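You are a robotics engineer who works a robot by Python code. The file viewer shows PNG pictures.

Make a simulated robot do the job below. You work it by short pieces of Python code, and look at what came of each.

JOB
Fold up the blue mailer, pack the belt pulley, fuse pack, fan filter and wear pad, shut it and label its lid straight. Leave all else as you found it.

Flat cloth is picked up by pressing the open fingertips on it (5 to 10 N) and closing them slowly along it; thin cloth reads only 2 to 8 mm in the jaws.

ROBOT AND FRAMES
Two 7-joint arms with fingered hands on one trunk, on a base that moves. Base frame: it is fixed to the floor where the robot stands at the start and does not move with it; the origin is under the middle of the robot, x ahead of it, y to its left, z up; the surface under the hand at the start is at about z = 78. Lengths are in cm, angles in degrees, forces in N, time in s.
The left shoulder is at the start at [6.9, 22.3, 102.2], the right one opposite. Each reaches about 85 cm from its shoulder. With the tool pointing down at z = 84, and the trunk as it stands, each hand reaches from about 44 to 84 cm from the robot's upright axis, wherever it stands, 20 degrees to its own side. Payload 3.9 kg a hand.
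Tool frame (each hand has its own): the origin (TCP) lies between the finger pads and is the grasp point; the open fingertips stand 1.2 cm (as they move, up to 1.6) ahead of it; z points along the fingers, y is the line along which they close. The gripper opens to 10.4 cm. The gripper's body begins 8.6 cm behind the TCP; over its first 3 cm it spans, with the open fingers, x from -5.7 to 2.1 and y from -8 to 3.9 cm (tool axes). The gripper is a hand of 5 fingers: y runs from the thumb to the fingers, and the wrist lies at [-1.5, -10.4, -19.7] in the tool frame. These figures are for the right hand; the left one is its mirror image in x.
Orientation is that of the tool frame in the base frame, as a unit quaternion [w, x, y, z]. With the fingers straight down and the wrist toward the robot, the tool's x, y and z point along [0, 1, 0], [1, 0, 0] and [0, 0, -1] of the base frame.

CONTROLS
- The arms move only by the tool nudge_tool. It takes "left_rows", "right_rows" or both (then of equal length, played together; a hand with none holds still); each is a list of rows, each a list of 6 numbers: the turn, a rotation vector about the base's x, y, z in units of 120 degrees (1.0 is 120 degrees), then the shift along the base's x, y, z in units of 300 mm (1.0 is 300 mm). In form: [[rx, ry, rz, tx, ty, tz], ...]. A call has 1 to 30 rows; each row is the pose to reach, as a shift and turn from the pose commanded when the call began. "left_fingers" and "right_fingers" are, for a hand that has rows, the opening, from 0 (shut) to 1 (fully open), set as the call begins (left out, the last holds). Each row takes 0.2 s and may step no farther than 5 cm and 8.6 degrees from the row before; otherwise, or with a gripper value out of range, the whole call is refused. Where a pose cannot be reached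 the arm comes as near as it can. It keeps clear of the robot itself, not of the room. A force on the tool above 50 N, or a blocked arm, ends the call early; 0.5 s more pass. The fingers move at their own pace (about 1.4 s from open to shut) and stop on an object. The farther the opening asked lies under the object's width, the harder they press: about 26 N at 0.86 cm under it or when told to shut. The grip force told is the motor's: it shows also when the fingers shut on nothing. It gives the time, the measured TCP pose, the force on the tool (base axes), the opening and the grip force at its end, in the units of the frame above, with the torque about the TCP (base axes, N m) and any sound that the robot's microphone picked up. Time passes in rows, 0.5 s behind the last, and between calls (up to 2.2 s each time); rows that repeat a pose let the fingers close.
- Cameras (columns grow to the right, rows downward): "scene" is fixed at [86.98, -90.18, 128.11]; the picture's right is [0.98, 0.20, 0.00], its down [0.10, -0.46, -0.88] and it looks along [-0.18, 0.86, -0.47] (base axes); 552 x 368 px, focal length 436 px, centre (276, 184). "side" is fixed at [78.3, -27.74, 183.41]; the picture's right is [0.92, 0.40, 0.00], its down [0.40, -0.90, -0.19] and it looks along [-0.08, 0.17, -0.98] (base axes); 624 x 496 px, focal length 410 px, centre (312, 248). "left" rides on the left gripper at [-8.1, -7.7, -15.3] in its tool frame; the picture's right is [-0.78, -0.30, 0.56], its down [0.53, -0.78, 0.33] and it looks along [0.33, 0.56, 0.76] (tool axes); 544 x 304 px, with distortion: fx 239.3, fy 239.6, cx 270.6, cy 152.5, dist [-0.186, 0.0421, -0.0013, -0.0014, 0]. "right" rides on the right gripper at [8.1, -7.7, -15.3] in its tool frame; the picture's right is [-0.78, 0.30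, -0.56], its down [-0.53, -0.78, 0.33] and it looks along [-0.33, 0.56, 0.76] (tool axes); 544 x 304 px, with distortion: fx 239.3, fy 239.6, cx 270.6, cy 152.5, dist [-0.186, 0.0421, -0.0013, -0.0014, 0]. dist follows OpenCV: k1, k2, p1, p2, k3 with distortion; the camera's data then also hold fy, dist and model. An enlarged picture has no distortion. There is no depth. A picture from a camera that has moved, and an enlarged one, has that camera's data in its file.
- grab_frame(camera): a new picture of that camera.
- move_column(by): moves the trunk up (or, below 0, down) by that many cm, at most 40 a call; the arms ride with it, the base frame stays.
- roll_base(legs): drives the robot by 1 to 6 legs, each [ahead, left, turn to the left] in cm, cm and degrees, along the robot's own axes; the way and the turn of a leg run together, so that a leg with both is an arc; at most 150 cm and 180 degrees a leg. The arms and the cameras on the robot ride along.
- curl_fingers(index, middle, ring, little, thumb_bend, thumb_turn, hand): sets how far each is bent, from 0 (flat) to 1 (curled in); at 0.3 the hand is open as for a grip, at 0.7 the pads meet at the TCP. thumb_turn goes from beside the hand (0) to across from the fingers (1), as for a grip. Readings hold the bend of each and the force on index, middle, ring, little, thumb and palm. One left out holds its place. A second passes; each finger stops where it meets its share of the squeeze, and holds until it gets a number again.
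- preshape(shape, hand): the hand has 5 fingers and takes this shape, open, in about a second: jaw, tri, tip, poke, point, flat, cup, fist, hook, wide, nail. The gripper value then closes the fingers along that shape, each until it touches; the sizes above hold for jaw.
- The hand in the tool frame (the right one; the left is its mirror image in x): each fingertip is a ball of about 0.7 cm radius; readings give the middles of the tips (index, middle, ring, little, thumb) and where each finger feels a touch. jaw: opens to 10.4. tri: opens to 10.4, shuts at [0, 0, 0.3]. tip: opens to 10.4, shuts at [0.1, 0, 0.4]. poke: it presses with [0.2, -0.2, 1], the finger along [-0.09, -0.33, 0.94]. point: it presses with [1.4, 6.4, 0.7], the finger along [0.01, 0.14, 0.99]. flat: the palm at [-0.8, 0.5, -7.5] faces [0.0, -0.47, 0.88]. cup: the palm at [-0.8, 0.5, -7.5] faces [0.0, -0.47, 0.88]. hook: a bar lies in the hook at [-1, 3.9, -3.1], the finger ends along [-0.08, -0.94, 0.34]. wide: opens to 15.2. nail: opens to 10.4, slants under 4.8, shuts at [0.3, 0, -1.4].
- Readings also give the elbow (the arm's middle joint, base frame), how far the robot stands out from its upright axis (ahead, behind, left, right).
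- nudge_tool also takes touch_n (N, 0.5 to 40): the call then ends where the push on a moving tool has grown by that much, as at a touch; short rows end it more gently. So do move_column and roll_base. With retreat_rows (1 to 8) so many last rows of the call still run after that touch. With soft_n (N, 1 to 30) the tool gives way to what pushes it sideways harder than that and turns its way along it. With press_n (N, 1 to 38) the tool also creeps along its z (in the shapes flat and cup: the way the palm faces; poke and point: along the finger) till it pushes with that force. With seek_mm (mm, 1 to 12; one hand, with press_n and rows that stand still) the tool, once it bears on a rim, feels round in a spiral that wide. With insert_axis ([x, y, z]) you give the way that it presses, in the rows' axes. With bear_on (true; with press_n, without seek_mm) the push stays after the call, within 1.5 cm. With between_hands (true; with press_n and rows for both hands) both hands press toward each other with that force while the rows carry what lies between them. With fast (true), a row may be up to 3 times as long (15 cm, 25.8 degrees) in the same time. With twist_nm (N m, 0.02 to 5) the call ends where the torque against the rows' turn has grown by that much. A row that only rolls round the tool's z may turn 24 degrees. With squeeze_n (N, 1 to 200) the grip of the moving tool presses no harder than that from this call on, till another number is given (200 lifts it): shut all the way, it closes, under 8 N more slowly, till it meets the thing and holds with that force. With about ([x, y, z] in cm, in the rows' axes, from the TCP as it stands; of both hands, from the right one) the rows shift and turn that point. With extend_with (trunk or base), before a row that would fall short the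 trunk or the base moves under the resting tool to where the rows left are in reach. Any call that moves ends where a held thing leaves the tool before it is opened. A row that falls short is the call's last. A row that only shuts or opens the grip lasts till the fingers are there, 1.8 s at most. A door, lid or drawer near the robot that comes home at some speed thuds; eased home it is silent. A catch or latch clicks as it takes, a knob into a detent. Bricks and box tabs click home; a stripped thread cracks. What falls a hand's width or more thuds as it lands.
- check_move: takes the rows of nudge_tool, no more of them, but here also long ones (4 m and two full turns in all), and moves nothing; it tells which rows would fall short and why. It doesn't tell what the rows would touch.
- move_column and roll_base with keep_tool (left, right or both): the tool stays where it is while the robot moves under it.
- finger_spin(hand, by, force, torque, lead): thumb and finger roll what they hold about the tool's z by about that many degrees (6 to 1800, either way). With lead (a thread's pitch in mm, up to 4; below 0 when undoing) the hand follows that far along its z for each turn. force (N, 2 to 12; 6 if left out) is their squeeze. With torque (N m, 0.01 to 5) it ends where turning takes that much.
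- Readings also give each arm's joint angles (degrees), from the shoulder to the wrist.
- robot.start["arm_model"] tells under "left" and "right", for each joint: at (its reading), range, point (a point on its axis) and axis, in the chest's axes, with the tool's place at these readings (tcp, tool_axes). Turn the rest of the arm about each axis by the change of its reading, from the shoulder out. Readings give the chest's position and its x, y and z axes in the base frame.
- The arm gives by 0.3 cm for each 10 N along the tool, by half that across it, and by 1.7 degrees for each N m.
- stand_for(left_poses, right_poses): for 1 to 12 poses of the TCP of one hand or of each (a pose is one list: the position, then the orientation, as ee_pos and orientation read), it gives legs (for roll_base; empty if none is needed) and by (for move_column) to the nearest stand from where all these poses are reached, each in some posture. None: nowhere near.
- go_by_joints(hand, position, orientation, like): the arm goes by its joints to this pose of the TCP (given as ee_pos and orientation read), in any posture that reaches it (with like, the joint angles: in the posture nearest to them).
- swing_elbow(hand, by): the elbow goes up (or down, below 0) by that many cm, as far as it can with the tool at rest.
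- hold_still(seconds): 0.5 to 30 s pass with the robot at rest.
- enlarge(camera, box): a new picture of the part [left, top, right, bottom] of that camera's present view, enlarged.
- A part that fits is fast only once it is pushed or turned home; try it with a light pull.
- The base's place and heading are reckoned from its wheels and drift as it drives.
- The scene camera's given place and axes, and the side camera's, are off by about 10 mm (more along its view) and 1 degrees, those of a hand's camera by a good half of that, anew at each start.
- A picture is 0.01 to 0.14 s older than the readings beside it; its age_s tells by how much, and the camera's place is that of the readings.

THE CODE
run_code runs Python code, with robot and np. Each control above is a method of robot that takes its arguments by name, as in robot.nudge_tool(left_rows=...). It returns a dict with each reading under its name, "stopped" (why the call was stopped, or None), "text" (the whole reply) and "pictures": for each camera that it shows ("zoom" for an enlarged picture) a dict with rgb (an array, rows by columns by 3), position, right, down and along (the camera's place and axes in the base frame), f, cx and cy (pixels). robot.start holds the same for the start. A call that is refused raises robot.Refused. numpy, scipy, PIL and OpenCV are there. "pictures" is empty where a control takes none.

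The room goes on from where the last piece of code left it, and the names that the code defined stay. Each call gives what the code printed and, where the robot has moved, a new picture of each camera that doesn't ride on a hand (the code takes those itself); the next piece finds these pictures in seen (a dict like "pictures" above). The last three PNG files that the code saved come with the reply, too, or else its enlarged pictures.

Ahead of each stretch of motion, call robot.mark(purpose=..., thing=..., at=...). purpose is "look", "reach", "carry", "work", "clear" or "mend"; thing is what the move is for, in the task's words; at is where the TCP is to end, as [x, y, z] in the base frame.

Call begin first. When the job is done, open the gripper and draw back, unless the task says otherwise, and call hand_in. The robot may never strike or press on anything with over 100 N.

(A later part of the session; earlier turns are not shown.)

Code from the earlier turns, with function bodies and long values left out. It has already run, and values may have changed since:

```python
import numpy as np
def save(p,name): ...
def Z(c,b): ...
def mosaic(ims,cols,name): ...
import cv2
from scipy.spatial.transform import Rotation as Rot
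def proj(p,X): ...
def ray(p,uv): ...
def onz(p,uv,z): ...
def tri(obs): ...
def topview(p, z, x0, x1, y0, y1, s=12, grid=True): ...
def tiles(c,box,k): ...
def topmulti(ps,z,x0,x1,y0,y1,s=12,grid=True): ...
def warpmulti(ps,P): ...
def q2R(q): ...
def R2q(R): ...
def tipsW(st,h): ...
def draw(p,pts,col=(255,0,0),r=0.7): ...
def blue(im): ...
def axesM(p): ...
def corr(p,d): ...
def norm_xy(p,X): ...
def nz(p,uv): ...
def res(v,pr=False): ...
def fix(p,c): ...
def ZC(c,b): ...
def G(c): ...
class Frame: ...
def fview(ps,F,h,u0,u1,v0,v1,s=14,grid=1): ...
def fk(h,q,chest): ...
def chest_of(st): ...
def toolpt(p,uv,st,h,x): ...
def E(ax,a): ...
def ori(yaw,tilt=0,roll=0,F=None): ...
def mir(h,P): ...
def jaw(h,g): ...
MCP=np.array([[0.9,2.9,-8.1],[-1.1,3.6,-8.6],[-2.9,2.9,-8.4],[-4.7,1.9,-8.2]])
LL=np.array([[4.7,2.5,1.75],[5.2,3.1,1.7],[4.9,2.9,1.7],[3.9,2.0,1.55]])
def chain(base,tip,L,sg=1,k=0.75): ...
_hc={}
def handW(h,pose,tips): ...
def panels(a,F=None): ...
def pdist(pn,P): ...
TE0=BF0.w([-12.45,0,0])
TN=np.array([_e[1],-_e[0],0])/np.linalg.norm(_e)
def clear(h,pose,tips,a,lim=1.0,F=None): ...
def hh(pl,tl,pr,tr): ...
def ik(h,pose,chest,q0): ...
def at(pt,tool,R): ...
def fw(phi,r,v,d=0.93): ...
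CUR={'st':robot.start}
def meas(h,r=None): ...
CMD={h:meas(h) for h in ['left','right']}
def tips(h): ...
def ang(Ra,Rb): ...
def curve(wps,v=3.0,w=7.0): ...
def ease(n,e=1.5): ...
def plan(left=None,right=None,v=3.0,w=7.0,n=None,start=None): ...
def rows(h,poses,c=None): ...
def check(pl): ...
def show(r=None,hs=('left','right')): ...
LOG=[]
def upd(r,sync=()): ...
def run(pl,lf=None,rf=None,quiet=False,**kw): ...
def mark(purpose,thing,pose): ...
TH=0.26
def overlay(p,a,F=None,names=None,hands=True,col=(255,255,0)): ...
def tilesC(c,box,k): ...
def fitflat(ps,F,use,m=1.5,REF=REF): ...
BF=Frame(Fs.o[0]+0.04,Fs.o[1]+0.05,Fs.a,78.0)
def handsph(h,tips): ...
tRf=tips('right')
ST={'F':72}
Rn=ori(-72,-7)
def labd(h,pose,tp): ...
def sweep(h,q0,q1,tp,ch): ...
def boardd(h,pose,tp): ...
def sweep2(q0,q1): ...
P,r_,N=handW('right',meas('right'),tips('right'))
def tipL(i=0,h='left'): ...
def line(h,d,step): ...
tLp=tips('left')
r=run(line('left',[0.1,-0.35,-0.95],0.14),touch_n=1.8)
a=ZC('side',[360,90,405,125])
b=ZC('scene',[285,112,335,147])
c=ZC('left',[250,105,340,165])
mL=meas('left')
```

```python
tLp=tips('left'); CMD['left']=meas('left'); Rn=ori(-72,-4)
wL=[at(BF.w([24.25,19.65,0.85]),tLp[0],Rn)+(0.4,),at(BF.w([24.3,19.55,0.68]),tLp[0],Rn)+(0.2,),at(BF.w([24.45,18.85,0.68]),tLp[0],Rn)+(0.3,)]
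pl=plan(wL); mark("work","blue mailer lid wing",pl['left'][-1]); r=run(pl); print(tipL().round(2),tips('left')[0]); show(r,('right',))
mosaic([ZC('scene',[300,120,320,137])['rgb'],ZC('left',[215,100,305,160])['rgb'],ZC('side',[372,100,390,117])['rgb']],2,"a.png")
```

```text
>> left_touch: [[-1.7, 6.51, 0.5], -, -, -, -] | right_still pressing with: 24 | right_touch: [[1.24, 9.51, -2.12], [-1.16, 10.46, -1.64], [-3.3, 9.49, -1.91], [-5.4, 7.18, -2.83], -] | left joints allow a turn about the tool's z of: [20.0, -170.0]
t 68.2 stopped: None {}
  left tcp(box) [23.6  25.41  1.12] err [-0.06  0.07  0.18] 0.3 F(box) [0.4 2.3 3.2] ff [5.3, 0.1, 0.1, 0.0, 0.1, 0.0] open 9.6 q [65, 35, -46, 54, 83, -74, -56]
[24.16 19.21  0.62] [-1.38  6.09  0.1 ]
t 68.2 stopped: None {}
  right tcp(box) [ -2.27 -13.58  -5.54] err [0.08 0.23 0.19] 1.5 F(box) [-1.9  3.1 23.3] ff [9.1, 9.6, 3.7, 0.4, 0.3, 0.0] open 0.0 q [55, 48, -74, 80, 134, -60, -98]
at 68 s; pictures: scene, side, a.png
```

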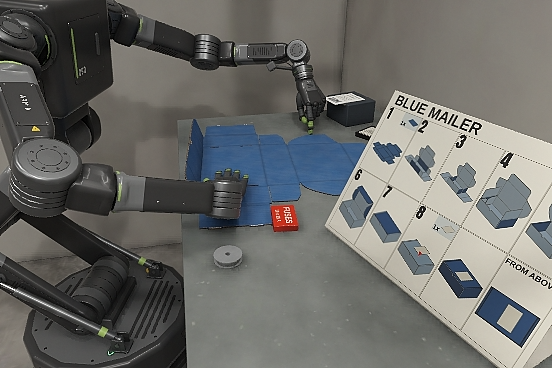

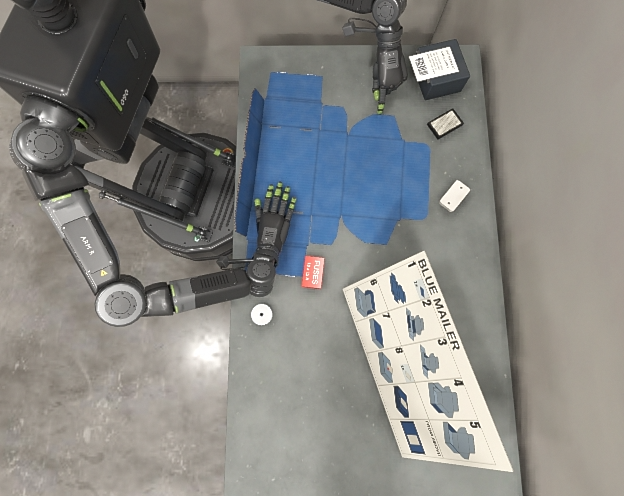

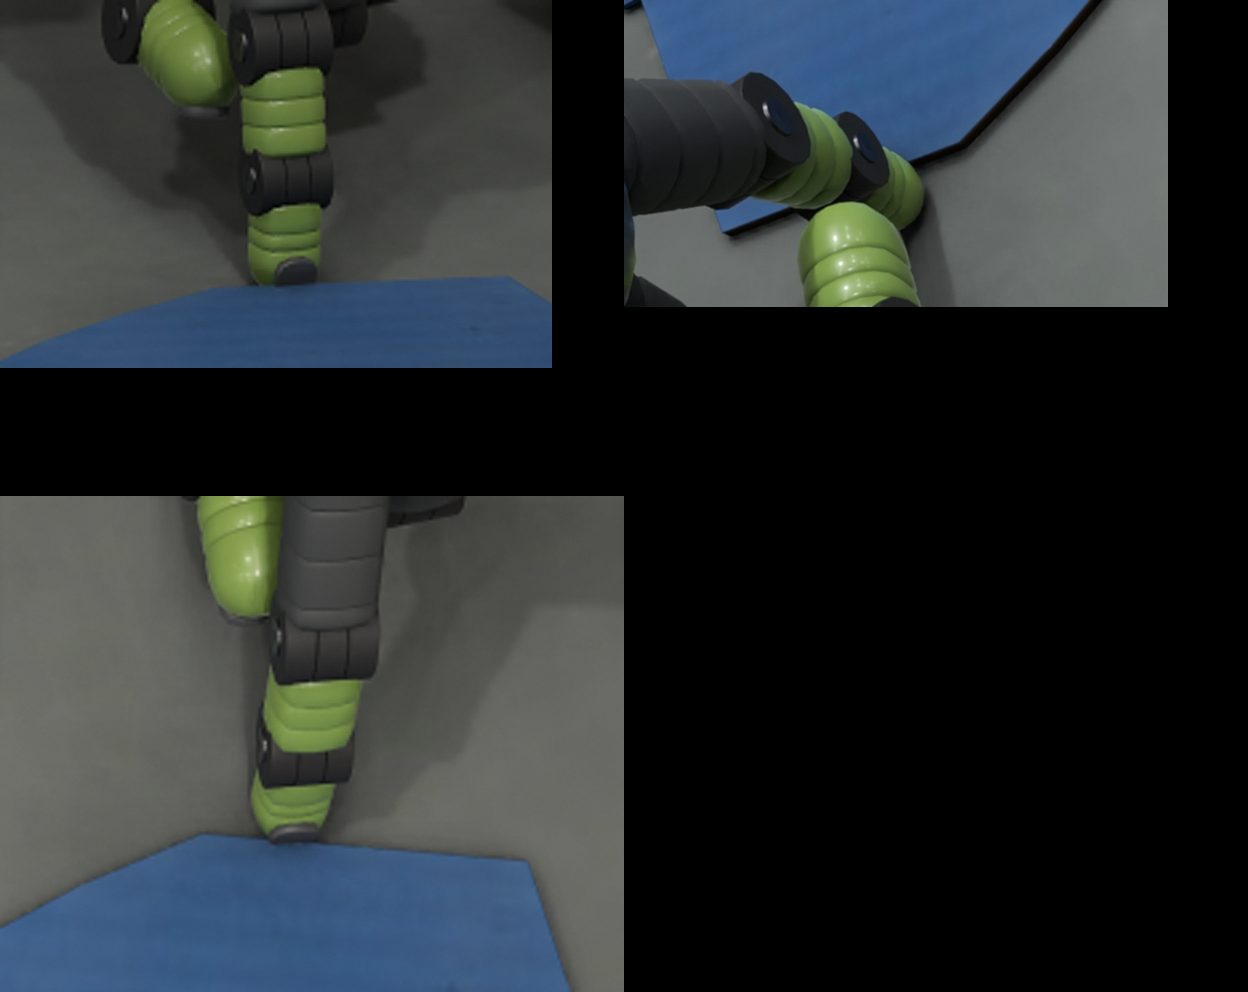

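```python
NL=np.array([-1.45,7.05,0.35])   # nail edge, unloaded finger
print('nail edge now (cmd)',BF.l(CMD['left'][0]+CMD['left'][1]@NL).round(2))
def wingpt(om,r,u=24.5): return BF.w([u,11.5+r*np.cos(np.radians(om)),0.08+r*np.sin(np.radians(om))])
wL=[at(wingpt(om,r),NL,ori(-72,t))+(0.6,) for om,r,t in [(3,6.45,-3),(9,6.45,2),(17,6.5,10)]]
pl=plan(wL,w=4); mark("work","blue mailer lid wing",pl['left'][-1]); r=run(pl); print(tipL().round(2),tips('left')[0]); show(r,('right',))
mosaic([ZC('scene',[280,105,335,150])['rgb'],ZC('left',[215,90,325,165])['rgb'],ZC('side',[355,92,405,130])['rgb'],G('left')['rgb']],2,"a.png")
```

```text
nail edge now (cmd) [24.45 18.22  0.1 ]
  >> left_touch: [[-1.79, 6.75, 0.57], -, -, -, -] | right_still pressing with: 24 | right_touch: [[1.24, 9.37, -2.07], [-1.15, 10.35, -1.65], [-3.3, 9.42, -1.96], -, [4.1, 5.35, -3.96]] | left joints allow a turn about the tool's z of: [30.0, -190.0]
t 69.9 stopped: None {}
  left tcp(box) [23.85 25.07  0.99] err [ 0.13  0.25 -0.11] 0.7 F(box) [0.7 4.4 0.2] ff [3.6, 0.1, 0.1, 0.0, 0.0, 0.0] open 9.6 q [58, 37, -38, 55, 92, -69, -65]
[24.43 18.84  2.04] [-1.37  6.2  -0.01]
t 69.9 stopped: None {}
  right tcp(box) [ -2.22 -13.62  -5.55] err [0.13 0.19 0.18] 1.4 F(box) [-1.1  1.5 22.8] ff [9.6, 9.9, 3.0, 0.0, 0.6, 0.0] open 9.63 q [55, 48, -74, 80, 134, -60, -98]
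at 70 s; pictures: scene, side, a.png
```

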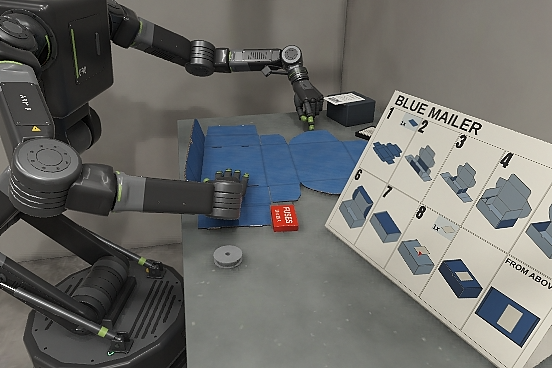

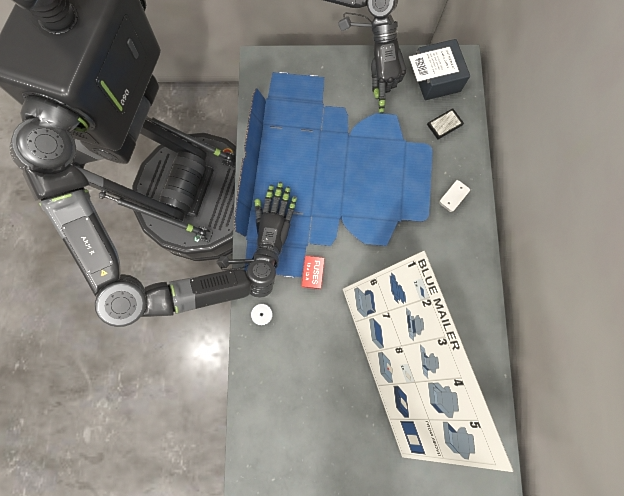

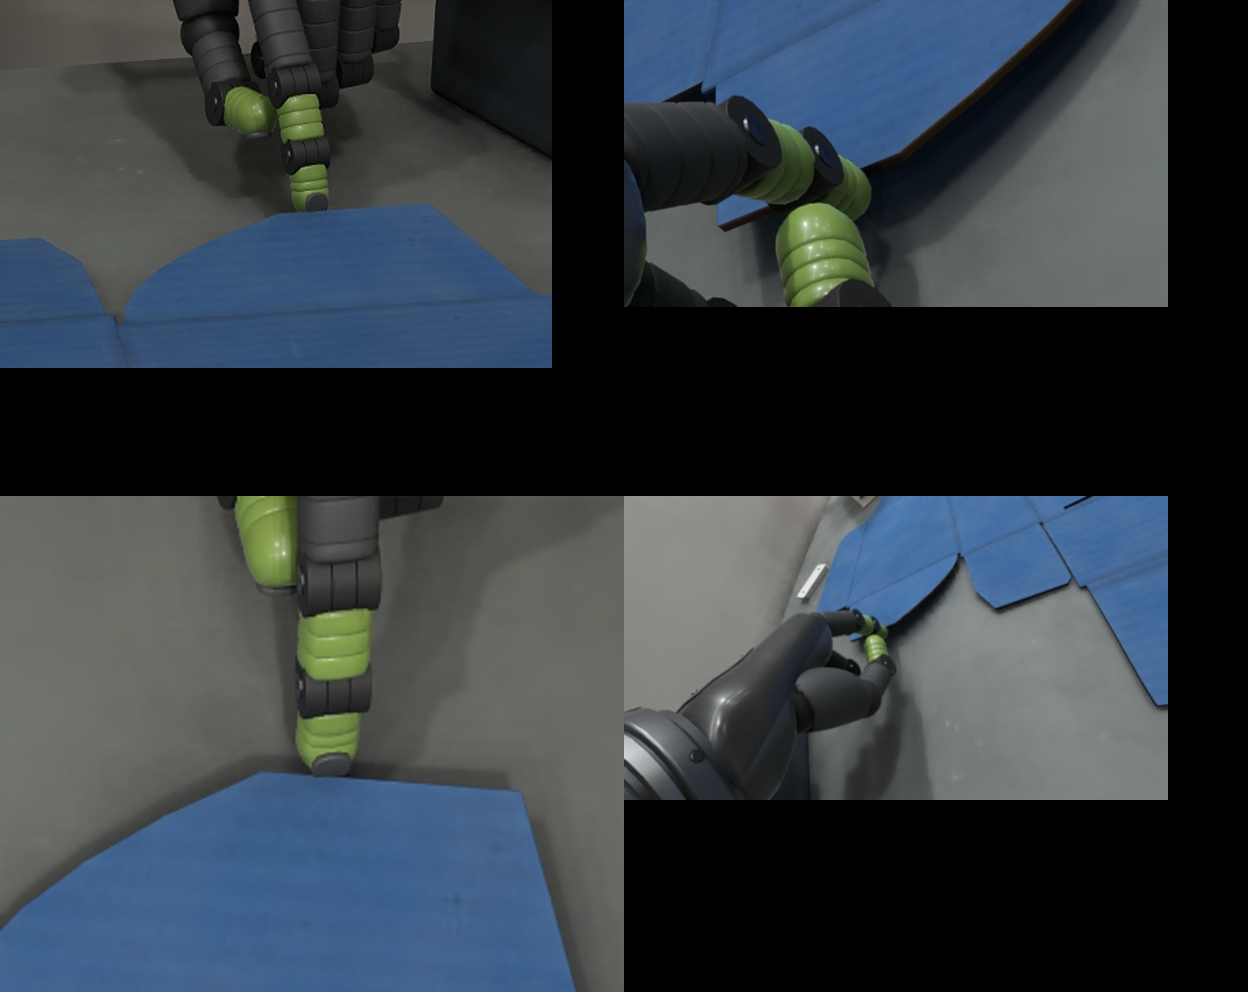

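```python
wL=[at(wingpt(om,r),NL,ori(-72,t))+(0.7,) for om,r,t in [(24,6.5,22),(30,6.45,37)]]
pl=plan(wL,w=6); print([clear('left',p,tips('left'),ST) for p in pl['left'][-1:]],labd('left',pl['left'][-1],tips('left')))
r=run(pl); print(tipL().round(2),tips('left')[0]); show(r,('right',))
mosaic([ZC('scene',[280,100,335,145])['rgb'],ZC('left',[215,90,325,165])['rgb'],ZC('side',[355,92,405,130])['rgb'],G('left')['rgb']],2,"a.png")
```

```text
[{'table': ('thumb1', 0.97)}] 3.1
  >> right_still pressing with: 24 | right_touch: [[1.14, 9.37, -2.06], [-1.09, 10.41, -1.6], [-3.27, 9.53, -1.85], -, [4.05, 5.38, -3.99]] | left joints allow a turn about the tool's z of: [10.0, -40.0]
t 72.4 stopped: None {}
  left tcp(box) [24.08 23.08 -0.82] err [ 0.01 -0.01 -0.16] 0.3 F(box) [0.7 0.4 0. ] ff [0.0, 0.0, 0.1, 0.0, 0.1, 0.1] open 9.6 q [50, 30, -21, 41, 112, -70, -92]
[24.28 17.94  2.91] [-1.37  6.2  -0.01]
t 72.4 stopped: None {}
  right tcp(box) [ -2.24 -13.66  -5.56] err [0.11 0.15 0.17] 1.4 F(box) [-1.3  1.5 22.6] ff [10.4, 9.6, 2.5, 0.1, 0.7, 0.1] open 9.63 q [55, 48, -74, 80, 134, -60, -98]
at 72 s; pictures: scene, side, a.png
```

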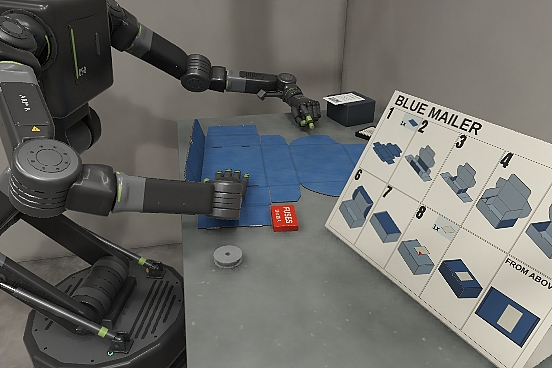

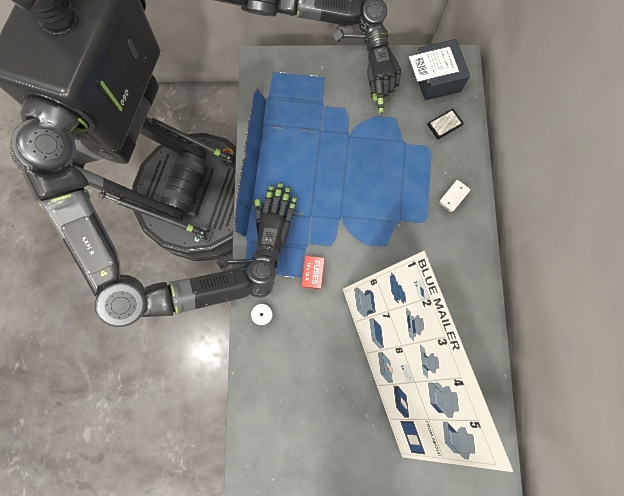

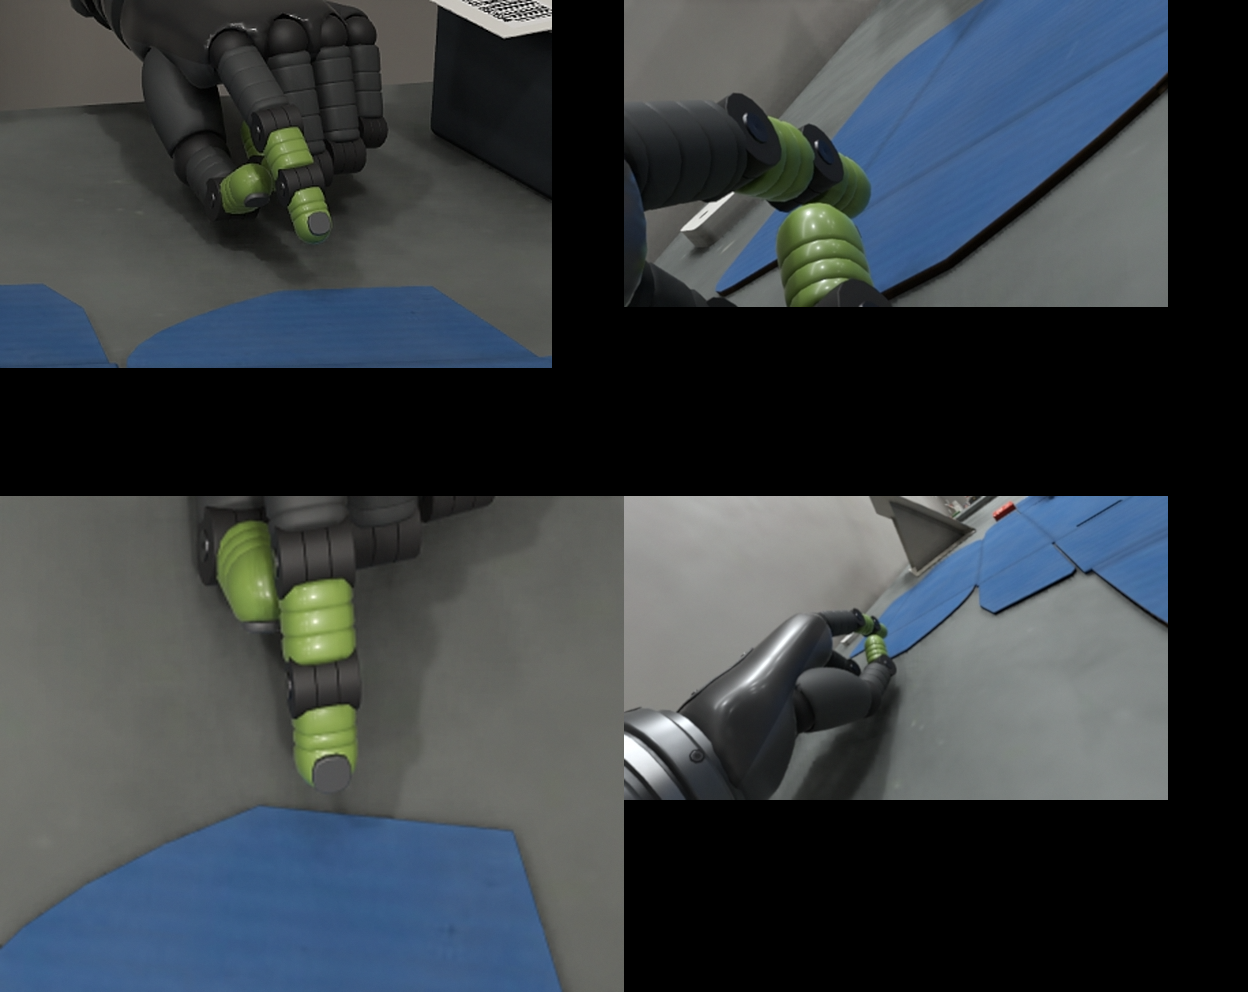

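```python
psS=tilesC('side',[205,65,440,290],3)
Fs=fitflat(psS,BF,['wR','wL','eLB','eRB','tR','tL','iLB','gL','gR']); BF=Frame(Fs.o[0]+0.04,Fs.o[1]+0.05,Fs.a,78.0); print(BF.o,BF.a)
def tipped(F,t,piv=(-8.05,0,0),ax=(0,-1,0)):
    G_=Frame(0,0,F.a); Rl=Rot.from_rotvec(np.radians(t)*np.array(ax,float)).as_matrix(); p=np.array(piv,float)
    G_.R=F.R@Rl; G_.o=F.w(p-Rl@p); return G_
def fin(th,r,v,d=0.88):   # ball centre on the inner face of the front wall at world angle th
    c,s=np.cos(np.radians(th)),np.sin(np.radians(th)); return BF.w([-8.05-r*c+d*s,v,TH/2+r*s+d*c])
for roll in [12,-12]:
  Rt=ori(92,16,roll)
  print('roll',roll)
  for th,r_,t in [(72,7.3,0),(55,6.9,0),(42,6.6,4),(28,6.3,16)]:
    ps_=at(fin(th,r_,-1),tRf[4],Rt); print(th,BF.l(ps_[0]+tRf@ps_[1].T)[:,2].round(1),clear('right',ps_,tRf,{'F':th+t,'B':-t},1.0,tipped(BF,t)))
q,e=ik('right',ps_,chest_of(CUR['st']),CUR['st']['right_joint angles']); print(q.round(),e)
Rt=ori(90,16,0); print(BF.R.T@Rt)
tLs=tips('left').copy(); tLs[0]=[-1.3,9.3,-1.9]
for t,h_ in [(14,1.3),(18,2.0),(22,2.6)]:
    ps_=at(BF.w([13.5,10.5,h_]),tLs[0],ori(-90,t)); print(t,clear('left',ps_,tLs,{'F':44,'B':-15,'lid':-8},1.0,tipped(BF,16)),ik('left',ps_,chest_of(CUR['st']),CUR['st']['left_joint angles'])[0].round())
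```

```text
wR -0.12 -0.58 1.0; wL 0.42 -0.62 1.0; eLB 0.42 -0.38 1.0; eRB -0.17 -0.38 1.0; tR 0.0 -0.75 1.0; tL 0.29 -0.75 1.0; iLB 0.58 -0.29 1.0; gL 0.33 -0.42 0.99; gR -0.08 -0.42 0.99; 
shift [ 0.14 -0.17 -0.86] res 0.03
[53.49590378  9.02834508 78.        ] 17.839554259830145
roll 12
72 [5.7 5.  4.8 5.  7.3] {'F': ('thumb2', -0.73)}
55 [4.7 4.  3.8 3.9 6.3] {'F': ('thumb2', -0.78)}
42 [3.6 2.9 2.7 2.8 5.2] {'F': ('thumb2', -0.77)}
28 [2.3 1.6 1.3 1.5 3.9] {'base': ('little3', -0.61), 'F': ('thumb2', -0.73), 'table': ('ring3', 0.65)}
roll -12
72 [7.  7.2 7.8 9.  7.3] {'F': ('thumb2', -0.58)}
55 [5.9 6.1 6.8 7.9 6.3] {'F': ('thumb2', -0.7)}
42 [4.8 5.  5.7 6.8 5.2] {'F': ('thumb2', -0.76)}
28 [3.5 3.7 4.4 5.5 3.9] {'F': ('thumb2', -0.78)}
[ 59.  53. -80. 111. 107. -40. -73.] 0.0019022276856516041
[[-1.00000000e+00  2.01332309e-16  6.18336616e-17]
 [ 2.86873759e-16  9.61261696e-01  2.75637356e-01]
 [ 0.00000000e+00  2.75637356e-01 -9.61261696e-01]]
14 {'B': ('index2', 0.69), 'BL': ('index1', -0.95), 'table': ('thumb2', -0.79)} [ 49.  34. -36.  65.  96. -75. -75.]
18 {'B': ('index2', 0.36), 'BL': ('index1', -0.93), 'table': ('thumb2', -0.68)} [ 48.  34. -34.  63.  99. -75. -78.]
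22 {'B': ('index2', -0.0), 'BL': ('index1', -0.9), 'table': ('thumb2', -0.67)} [ 47.  33. -33.  61. 103. -75. -81.]
at 72 s; pictures: 217_zoom.png, 218_zoom.png, 219_zoom.png
```

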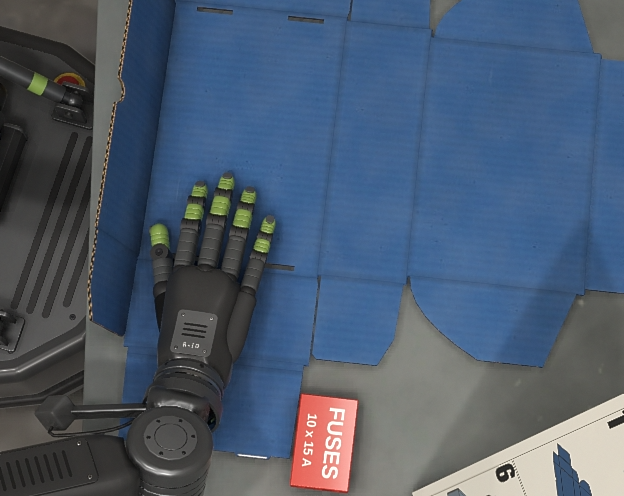

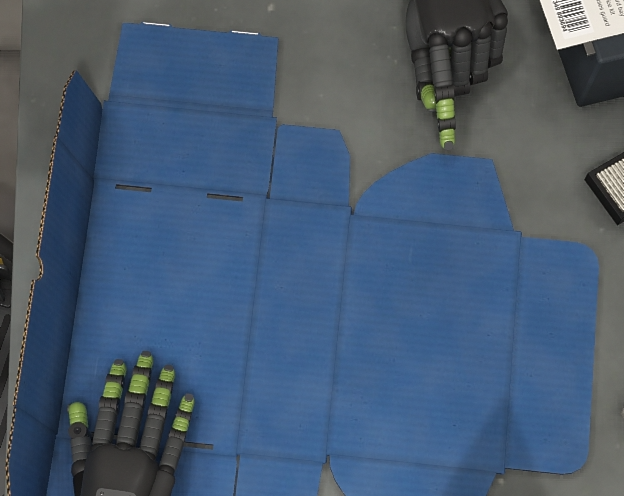

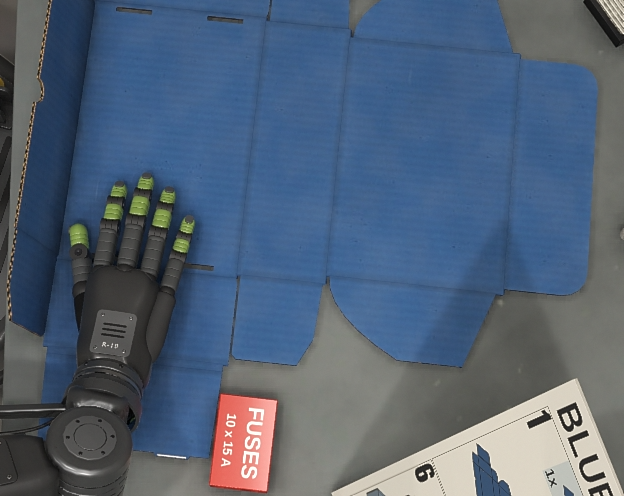

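```python
def drawhand(p,h,pose=None,tp=None):
    P,r_,N=handW(h,pose or meas(h),tips(h) if tp is None else tp); im=np.ascontiguousarray(p['rgb']).copy()
    for X,rr,nm in zip(P,r_,N):
        if (X-p['position'])@p['along']<3: continue
        uv=proj(p,X); R_=rr*p['f']/((X-p['position'])@p['along'])
        cv2.circle(im,(int(uv[0]*8),int(uv[1]*8)),int(R_*8),(255,255,0) if 'thumb' in nm else (255,0,0),1,cv2.LINE_AA,3)
    return im
HA=[ZC('scene',[250,70,340,135]),ZC('side',[330,0,440,120]),ZC('side',[225,175,320,300]),ZC('right',[350,60,450,125])]
mosaic([drawhand(p,h) for p,h in zip(HA,['left','left','right','left'])],2,"a.png")
```

```text
at 72 s; pictures: a.png
```

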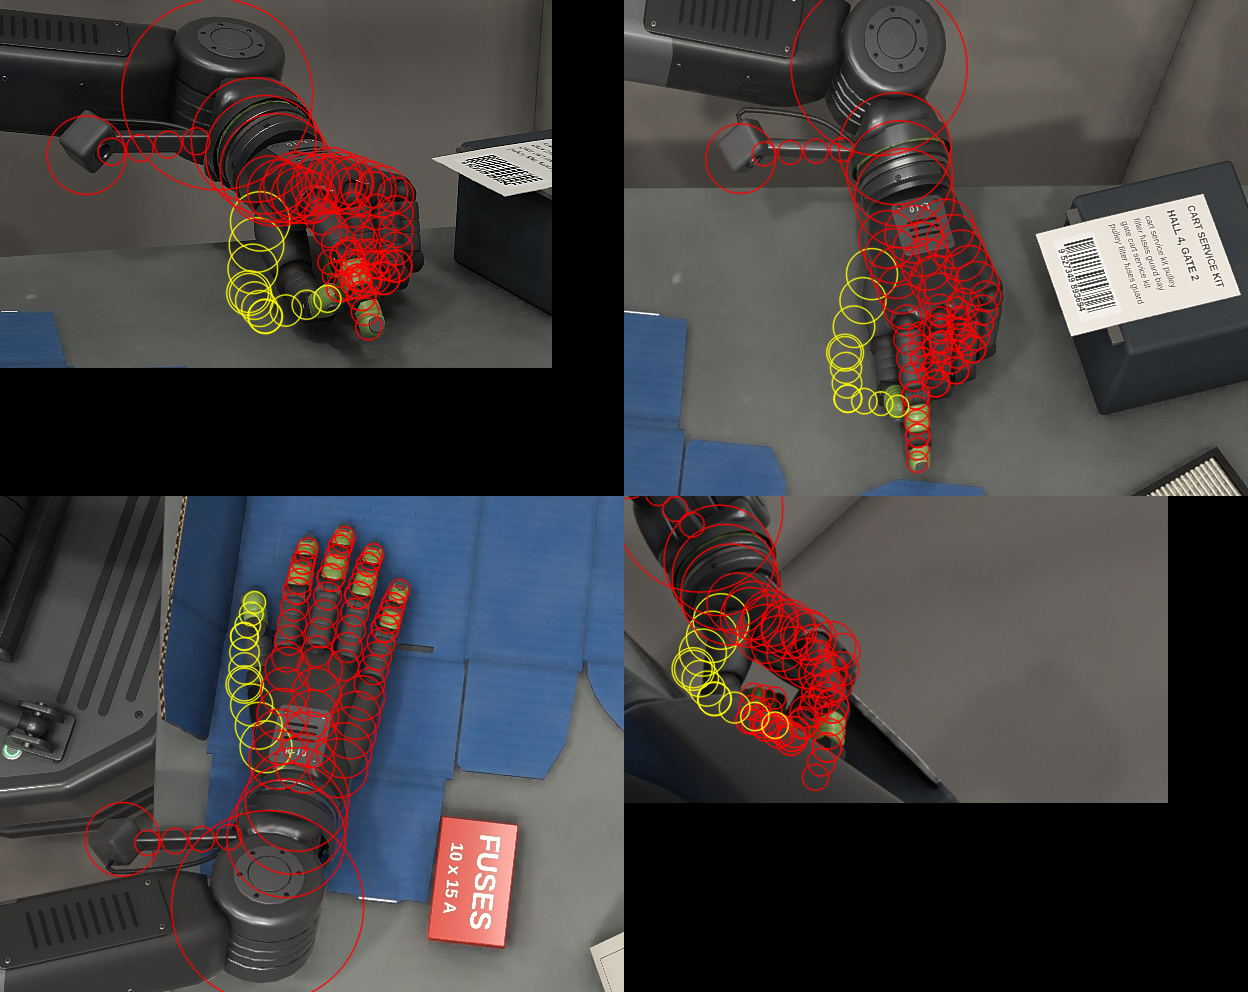

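```python
_hc.clear()
def handsph(h,tips):
    key=(h,np.round(tips,1).tobytes())
    if key in _hc: return _hc[key]
    T=mir(h,tips); S=[];N=[]
    def seg(a,b,r0,r1,n,name):
        for t in np.linspace(0,1,n): S.append(np.r_[np.array(a)*(1-t)+np.array(b)*t,r0*(1-t)+r1*t]); N.append(name)
    for i,nm in enumerate(['index','middle','ring','little']):
        c=chain(MCP[i],T[i],LL[i]); seg(c[0],c[1],1.0,0.9,5,nm+'1'); seg(c[1],c[2],.9,.78,4,nm+'2'); seg(c[2],c[3],.78,.66,3,nm+'3')
    if T[4][0]>3.0: c=np.array([[0.8,-3,-9.3],[2.9,0.3,-7.0],T[4]+[-0.6,-2.1,-1.05],T[4]])
    elif T[4][0]>1.0 and T[4][1]>1.5: c=np.array([[0.3,-3,-9.3],[1.6,-1.0,-5.2],T[4]+[0.6,-2.2,-0.2],T[4]])
    else: c=chain(np.array([0.3,-3.0,-9.3]),T[4],np.array([4.5,3.3,2.35]),-1,1.0)
    seg(c[0],c[1],1.7,1.25,4,'thumb1'); seg(c[1],c[2],1.1,.95,4,'thumb2'); seg(c[2],c[3],.92,.74,4,'thumb3')
    for x,e in [(0.7,[0.7,2.2,-8.7]),(-1.5,[-1.5,2.6,-9.1]),(-4.2,[-4.4,1.0,-8.8])]: seg([x*0.8-0.3,-3.3,-11.2],e,1.9,1.45,5,'palm')
    seg([-1.5,-5.3,-12.9],[-1.5,-7.2,-15.5],3.2,3.5,3,'cuff'); seg([-1.5,-10.4,-19.7],[-1.5,-10.4,-19.7],6.0,6.0,1,'wrist')
    seg([8.6,-8.5,-16.4],[8.6,-8.5,-16.4],2.3,2.3,1,'cam'); seg([2,-7.5,-16],[7,-8.5,-16.4],.8,.8,4,'cam')
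    S=np.array(S); S[:,:3]=mir(h,S[:,:3]); _hc[key]=(S,np.array(N)); return _hc[key]
robot.mark(purpose="mend",thing="blue mailer back wall",at=[round(float(x),1) for x in at(BF.w([13.8,22,2.2]),tLs[0],ori(-90,20))[0]])
r=upd(robot.curl_fingers(hand='left',index=0.0),('left',)); print(r['left_fingertips'],r['left_bend'])
tLs=tips('left'); CMD['right']=meas('right'); CMD['right']=(CMD['right'][0]+[0,0,-1.3],CMD['right'][1])
Rt=ori(92,16,-10)
wL=[at(BF.w([19,20.5,5.5]),tLs[0],ori(-81,28)),at(BF.w([14,22.3,3.2]),tLs[0],ori(-90,20))+(1.5,),at(BF.w([13.8,22,2.2]),tLs[0],ori(-90,20))+(1.0,)]
wR=[at(BF.w([-6.0,-8.5,4.5]),tRf[4],ori(90,19,-4))+(2,),at(BF.w([-7.3,-3,7.6]),tRf[4],Rt),at(fin(76,7.5,-2),tRf[4],Rt)+(1.2,)]
pl=plan(wL,wR)
for a,b in zip(pl['left'],pl['right']): print(clear('left',a,tLs,ST),labd('left',a,tLs),clear('right',b,tRf,ST))
r=check(pl)
```

```text
>> left_mean force: [0.06, -0.05, 0.29] | right_mean force: [-1.54, 1.91, 23.07] | right_still pressing with: 24 | right_touch: [[1.29, 9.37, -2.09], [-1.09, 10.44, -1.56], [-3.3, 9.44, -1.93], -, [4.13, 5.37, -4.06]]
[[-1.15, 9.45, -2.27], [0.99, -0.75, -5.71], [2.51, -1.04, -6.33], [3.67, -1.01, -6.77], [-1.72, 3.09, -2.67]] [0.02, 1.0, 1.0, 1.0, 0.99, 0.87]
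{} 3.4 {'base': ('thumb2', -0.8), 'F': ('thumb3', 0.94), 'SR': ('thumb1', -1.23), 'IR': ('thumb1', -0.26), 'table': ('thumb1', -0.97)}
{} 4.4 {'base': ('middle3', 0.62), 'SR': ('thumb1', 0.8), 'table': ('middle3', 0.88)}
{} 5.6 {}
{'table': ('thumb2', 0.86)} 6.9 {}
{'table': ('thumb2', 0.49)} 8.0 {}
{'table': ('thumb2', 0.0)} 8.7 {}
{'table': ('thumb2', -0.77)} 9.0 {'F': ('thumb3', 0.89)}
{'table': ('thumb2', -0.95)} 9.1 {'F': ('thumb3', 0.53)}
check: every row is in reach
left fingertips at the last pose, as now bent (base frame): [[59.9, 34.2, 80.3], [58.7, 45.1, 80.0], [60.0, 46.0, 80.4], [61.1, 46.5, 80.8], [57.5, 39.8, 78.5]]
right fingertips at the last pose, as now bent (base frame): [[46.9, 9.5, 84.4], [48.7, 11.3, 84.5], [51.0, 11.2, 85.1], [53.7, 9.7, 86.4], [45.4, 4.4, 85.3]]
at 74 s; pictures: scene, side
```

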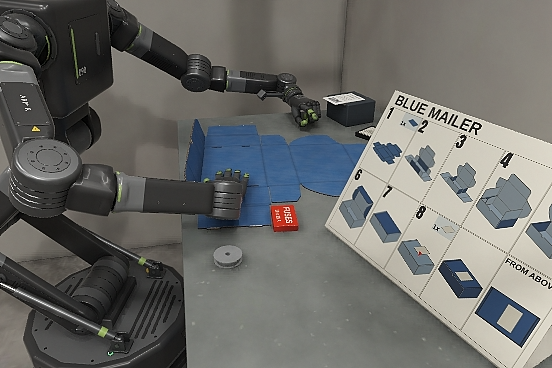

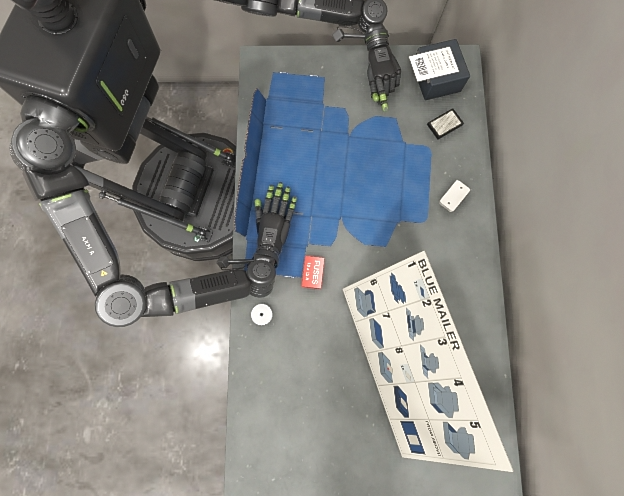

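```python
wL=[at(BF.w([19.5,20.3,5.6]),tLs[0],ori(-81,25)),at(BF.w([15.2,22.0,3.6]),tLs[0],ori(-90,13))+(1.5,),at(BF.w([14.8,21.7,2.7]),tLs[0],ori(-90,12))+(1.0,)]
pl=plan(wL,wR)
for a,b in zip(pl['left'],pl['right']): print(clear('left',a,tLs,ST))
r=check(pl)
mark("mend","blue mailer back wall",pl['left'][-1]); r=run(pl)
print(tipL().round(2),tipL(4,'right').round(2),tips('right'))
```

```text
{}
{}
{}
{}
{}
{}
{'table': ('thumb2', 0.87)}
{'table': ('thumb2', 0.56)}
check: every row is in reach
left fingertips at the last pose, as now bent (base frame): [[61.0, 34.2, 80.8], [59.8, 45.0, 82.0], [61.1, 45.9, 82.5], [62.2, 46.3, 82.9], [58.5, 40.0, 79.8]]
right fingertips at the last pose, as now bent (base frame): [[46.9, 9.5, 84.4], [48.7, 11.3, 84.5], [51.0, 11.2, 85.1], [53.7, 9.7, 86.4], [45.4, 4.4, 85.3]]
  >> left joints allow a turn about the tool's z of: [50.0, -250.0] | right joints allow a turn about the tool's z of: [30.0, -160.0]
t 76.5 stopped: None {}
  left tcp(box) [16.05 30.64 -1.44] err [0.1  0.17 0.05] 0.4 F(box) [-0.3 -1.  -0.2] ff [0.0, 0.1, 0.0, 0.1, 0.0, 0.0] open 5.05 q [51, 43, -34, 57, 102, -83, -85]
  right tcp(box) [-3.88 -6.36  2.2 ] err [-0.09 -0.44 -0.17] 3.7 F(box) [ 0.5  1.2 -0.2] ff [0.1, 0.1, 0.0, 0.1, 0.0, 0.0] open 9.6 q [69, 50, -82, 107, 109, -46, -67]
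[14.86 21.82  3.05] [-8.77 -2.    7.32] [[ 1.11  9.61 -2.41]
 [-1.16 10.56 -2.03]
 [-3.16  9.81 -2.4 ]
 [-5.45  7.73 -3.81]
 [ 3.88  5.64 -4.72]]
at 76 s; pictures: scene, side
```

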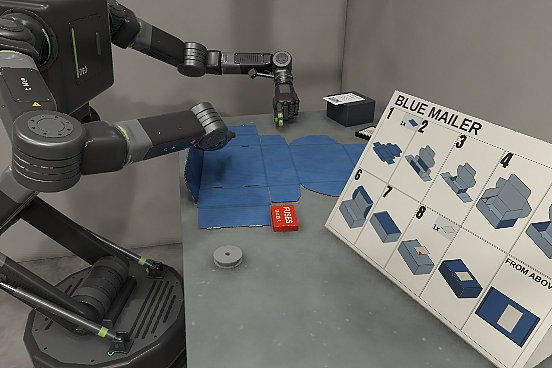

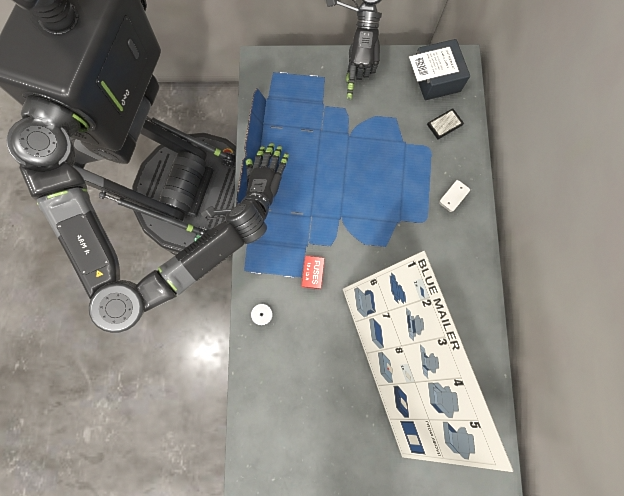

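```python
CMD['right']=meas('right'); CMD['left']=meas('left'); tRf=tips('right')
Rt=ori(93,16,-14)
wR=[at(fin(th,r_,-2),tRf[4],Rt)+(1.2,) for th,r_ in [(68,7.2),(55,6.9),(44,6.65),(36,6.5)]]
pl=plan(right=wR); print(clear('right',pl['right'][-1],tRf,{'F':44},1.0,tipped(BF,8)))
mark("mend","blue mailer front wall",pl['right'][-1]); r=run(pl); print(tipL(4,'right').round(2))
mosaic([ZC('scene',[160,100,380,240])['rgb'],G('left')['rgb']],2,"a.png")
```

```text
{'F': ('thumb3', 0.02)}
  >> right_touch: [-, -, -, -, [4.68, 5.92, -4.01]] | right joints allow a turn about the tool's z of: [20.0, -220.0]
t 78.2 stopped: None {}
  right tcp(box) [-7.43 -5.89 -0.28] err [-0.08 -0.05  0.03] 0.4 F(box) [0.4 1.2 1.9] ff [0.1, 0.1, 0.0, 0.0, 1.4, 0.0] open 9.6 q [61, 55, -81, 113, 108, -40, -75]
[-13.02  -1.96   4.59]
at 78 s; pictures: scene, side, a.png
```

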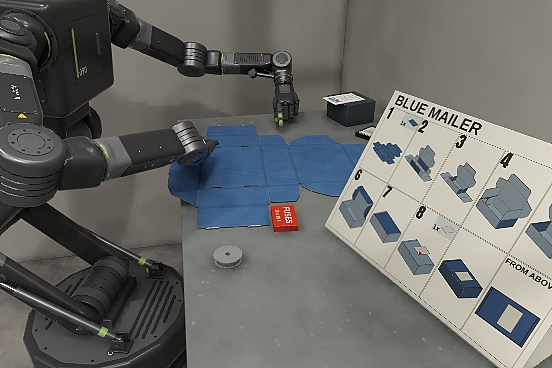

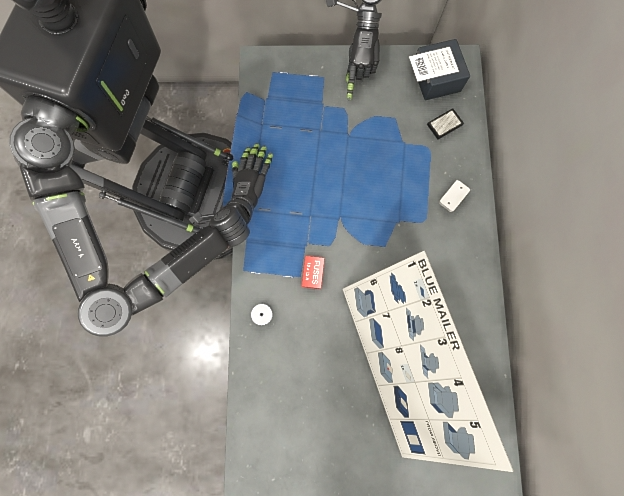

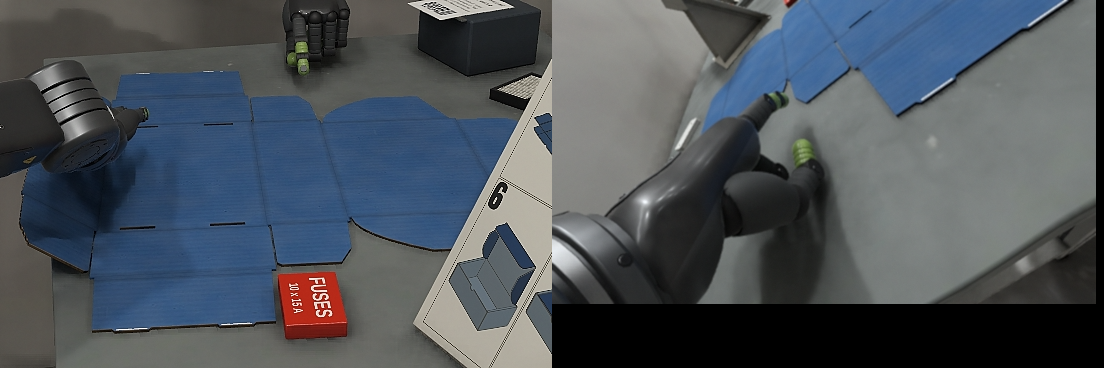

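```python
wR=[at(fin(th,r_,-2),tRf[4],Rt)+(0.9,) for th,r_ in [(26,6.5),(16,6.5)]]
pl=plan(right=wR); print(clear('right',pl['right'][-1],tRf,{'F':28},1.0,tipped(BF,12)))
r=run(pl); print(tipL(4,'right').round(2))
mosaic([ZC('scene',[160,100,380,240])['rgb'],G('left')['rgb']],2,"a.png")
```

```text
{'F': ('thumb3', 0.02)}
  >> right_touch: [-, -, -, -, [4.74, 6.0, -4.09]] | right joints allow a turn about the tool's z of: [20.0, -220.0]
t 79.6 stopped: None {}
  right tcp(box) [-8.78 -5.92 -2.23] err [-0.17 -0.08 -0.03] 0.4 F(box) [ 0.6 -0.9  0.4] ff [0.0, 0.0, 0.0, 0.0, 1.1, 0.0] open 9.6 q [59, 56, -83, 113, 108, -37, -78]
[-14.38  -2.     2.64]
at 80 s; pictures: scene, side, a.png
```

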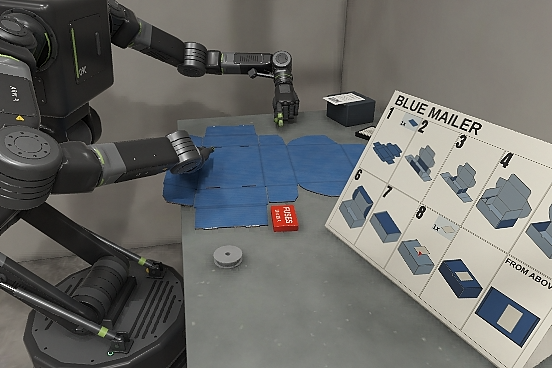

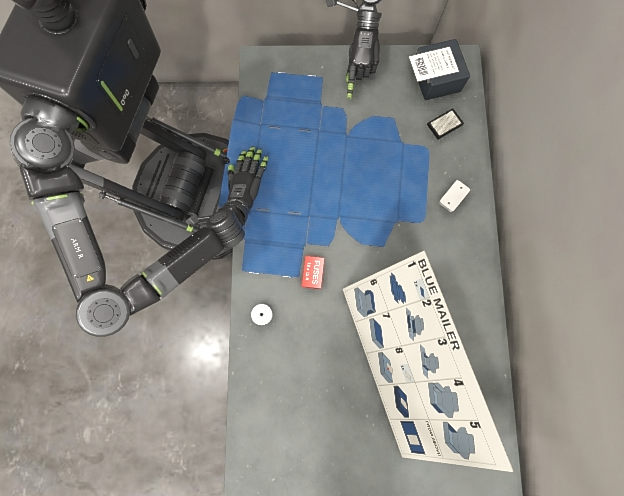

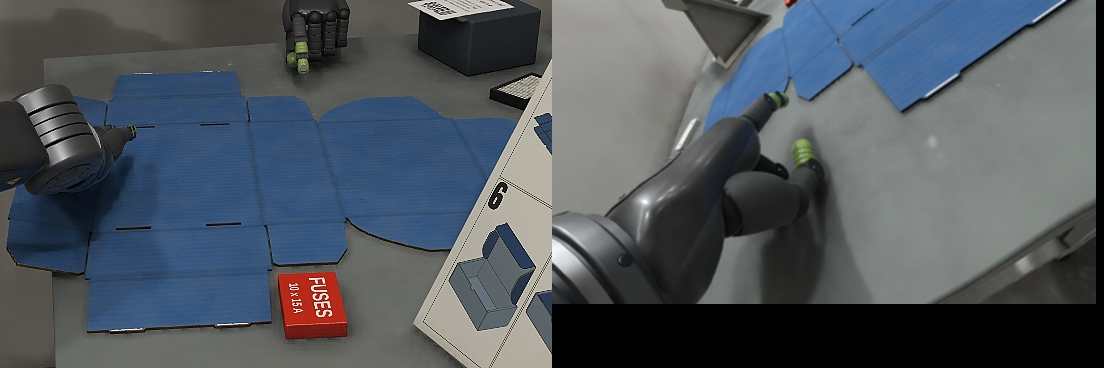

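```python
psS=tilesC('side',[205,65,440,290],3)
Fs=fitflat(psS,BF,['wR','wL','eLB','eRB','tR','tL','iLB','gL','gR']); BF=Frame(Fs.o[0]+0.04,Fs.o[1]+0.05,Fs.a,78.0); print(BF.o,BF.a,'edge dist',(BF.o-TE0)@TN,np.degrees(np.arctan2(TN[1],TN[0])))
tRf=tips('right'); CMD['right']=meas('right')
holdR=at(BF.w([-1.5,-4.0,TH+0.62]),tRf[1],ori(88,21,0))
print(BF.l(holdR[0]+tRf@holdR[1].T).round(2))
wR=[at(BF.w([-11.5,-3,6.2]),tRf[4],ori(92,17,-12))+(1.6,),at(BF.w([-7.4,-7,5.2]),tRf[4],ori(89,20,-4)),(holdR[0]+[0,0,0.5],holdR[1],1.5)]
pl=plan(right=wR); r=check(pl)
if 'short' not in r['text']:
    mark("mend","blue mailer",holdR); r=run(pl); CMD['right']=meas('right')
    r=run({'right':[CMD['right']]*4},press_n=6,bear_on=True); print(BF.l(tipsW(r,'right')).round(2))
    psS=tilesC('side',[205,65,440,290],3)
    Fs=fitflat(psS,BF,['wR','wL','eLB','eRB','tR','tL','iLB','gL','gR']); BF=Frame(Fs.o[0]+0.04,Fs.o[1]+0.05,Fs.a,78.0)
    mosaic([overlay(ZC('scene',[160,100,320,240]),{'F':40}),overlay(ZC('side',[205,65,350,200]),{'F':40})],2,"a.png")
```

```text
wR -0.67 -0.12 1.0; wL -0.58 -0.12 1.0; eLB -0.62 -0.08 1.0; eRB -0.67 -0.08 1.0; tR -0.67 -0.12 1.0; tL -0.62 -0.12 1.0; iLB -0.62 -0.04 1.0; gL -0.62 -0.08 1.0; gR -0.67 -0.12 1.0; 
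shift [-0.64 -0.07 -0.09] res 0.04
[52.94341813  8.81738767 78.        ] 17.7503599242348 edge dist 13.36528432660004 24.33935808868558
[[-3.8  -4.94  0.89]
 [-1.5  -4.    0.88]
 [ 0.47 -4.9   0.96]
 [ 2.67 -7.43  1.53]
 [-6.86 -9.3   1.61]]
check: every row is in reach
right fingertips at the last pose, as now bent (base frame): [[50.8, 3.1, 79.4], [52.7, 4.7, 79.4], [55.0, 4.4, 79.5], [57.9, 2.7, 80.1], [49.3, -2.0, 80.2]]
  >> right joints allow a turn about the tool's z of: [40.0, -120.0]
t 81.8 stopped: None {}
  right tcp(box) [ -2.92 -12.97  -4.22] err [0.06 0.12 0.08] 0.5 F(box) [-0.2 -0.4 -1.1] ff [0.1, 0.1, 0.1, 0.1, 0.0, 0.0] open 9.6 q [57, 51, -76, 87, 130, -57, -91]
  >> left_mean force: [0.14, -0.16, 0.07] | right_mean force: [-0.08, -0.46, 1.45] | right_still pressing with: 6 | right_touch: [[1.2, 9.53, -1.96], [-1.04, 10.43, -1.61], [-3.26, 9.6, -1.9], -, -] | right joints allow a turn about the tool's z of: [40.0, -120.0]
t 83.1 stopped: None {}
  right tcp(box) [ -2.89 -13.18  -5.08] err [0. 0. 0.] 0.0 F(box) [-0.4  0.2  3.3] ff [0.9, 1.7, 0.7, 0.0, 0.0, 0.1] open 0.02 q [56, 50, -76, 85, 131, -57, -92]
[[-3.8  -5.12  0.86]
 [-1.62 -4.12  0.79]
 [ 0.71 -5.16  0.78]
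 [ 2.75 -7.6   1.32]
 [-6.72 -9.61  1.4 ]]
wR -0.04 -0.04 1.0; wL -0.04 -0.04 1.0; eLB -0.08 -0.04 1.0; eRB -0.04 -0.04 1.0; tR -0.04 -0.04 1.0; tL -0.04 -0.04 1.0; iLB -0.08 -0.04 1.0; gL -0.04 -0.04 0.99; gR -0.04 -0.08 0.99; 
shift [-0.05 -0.06  0.03] res 0.03
at 83 s; pictures: scene, side, a.png
```

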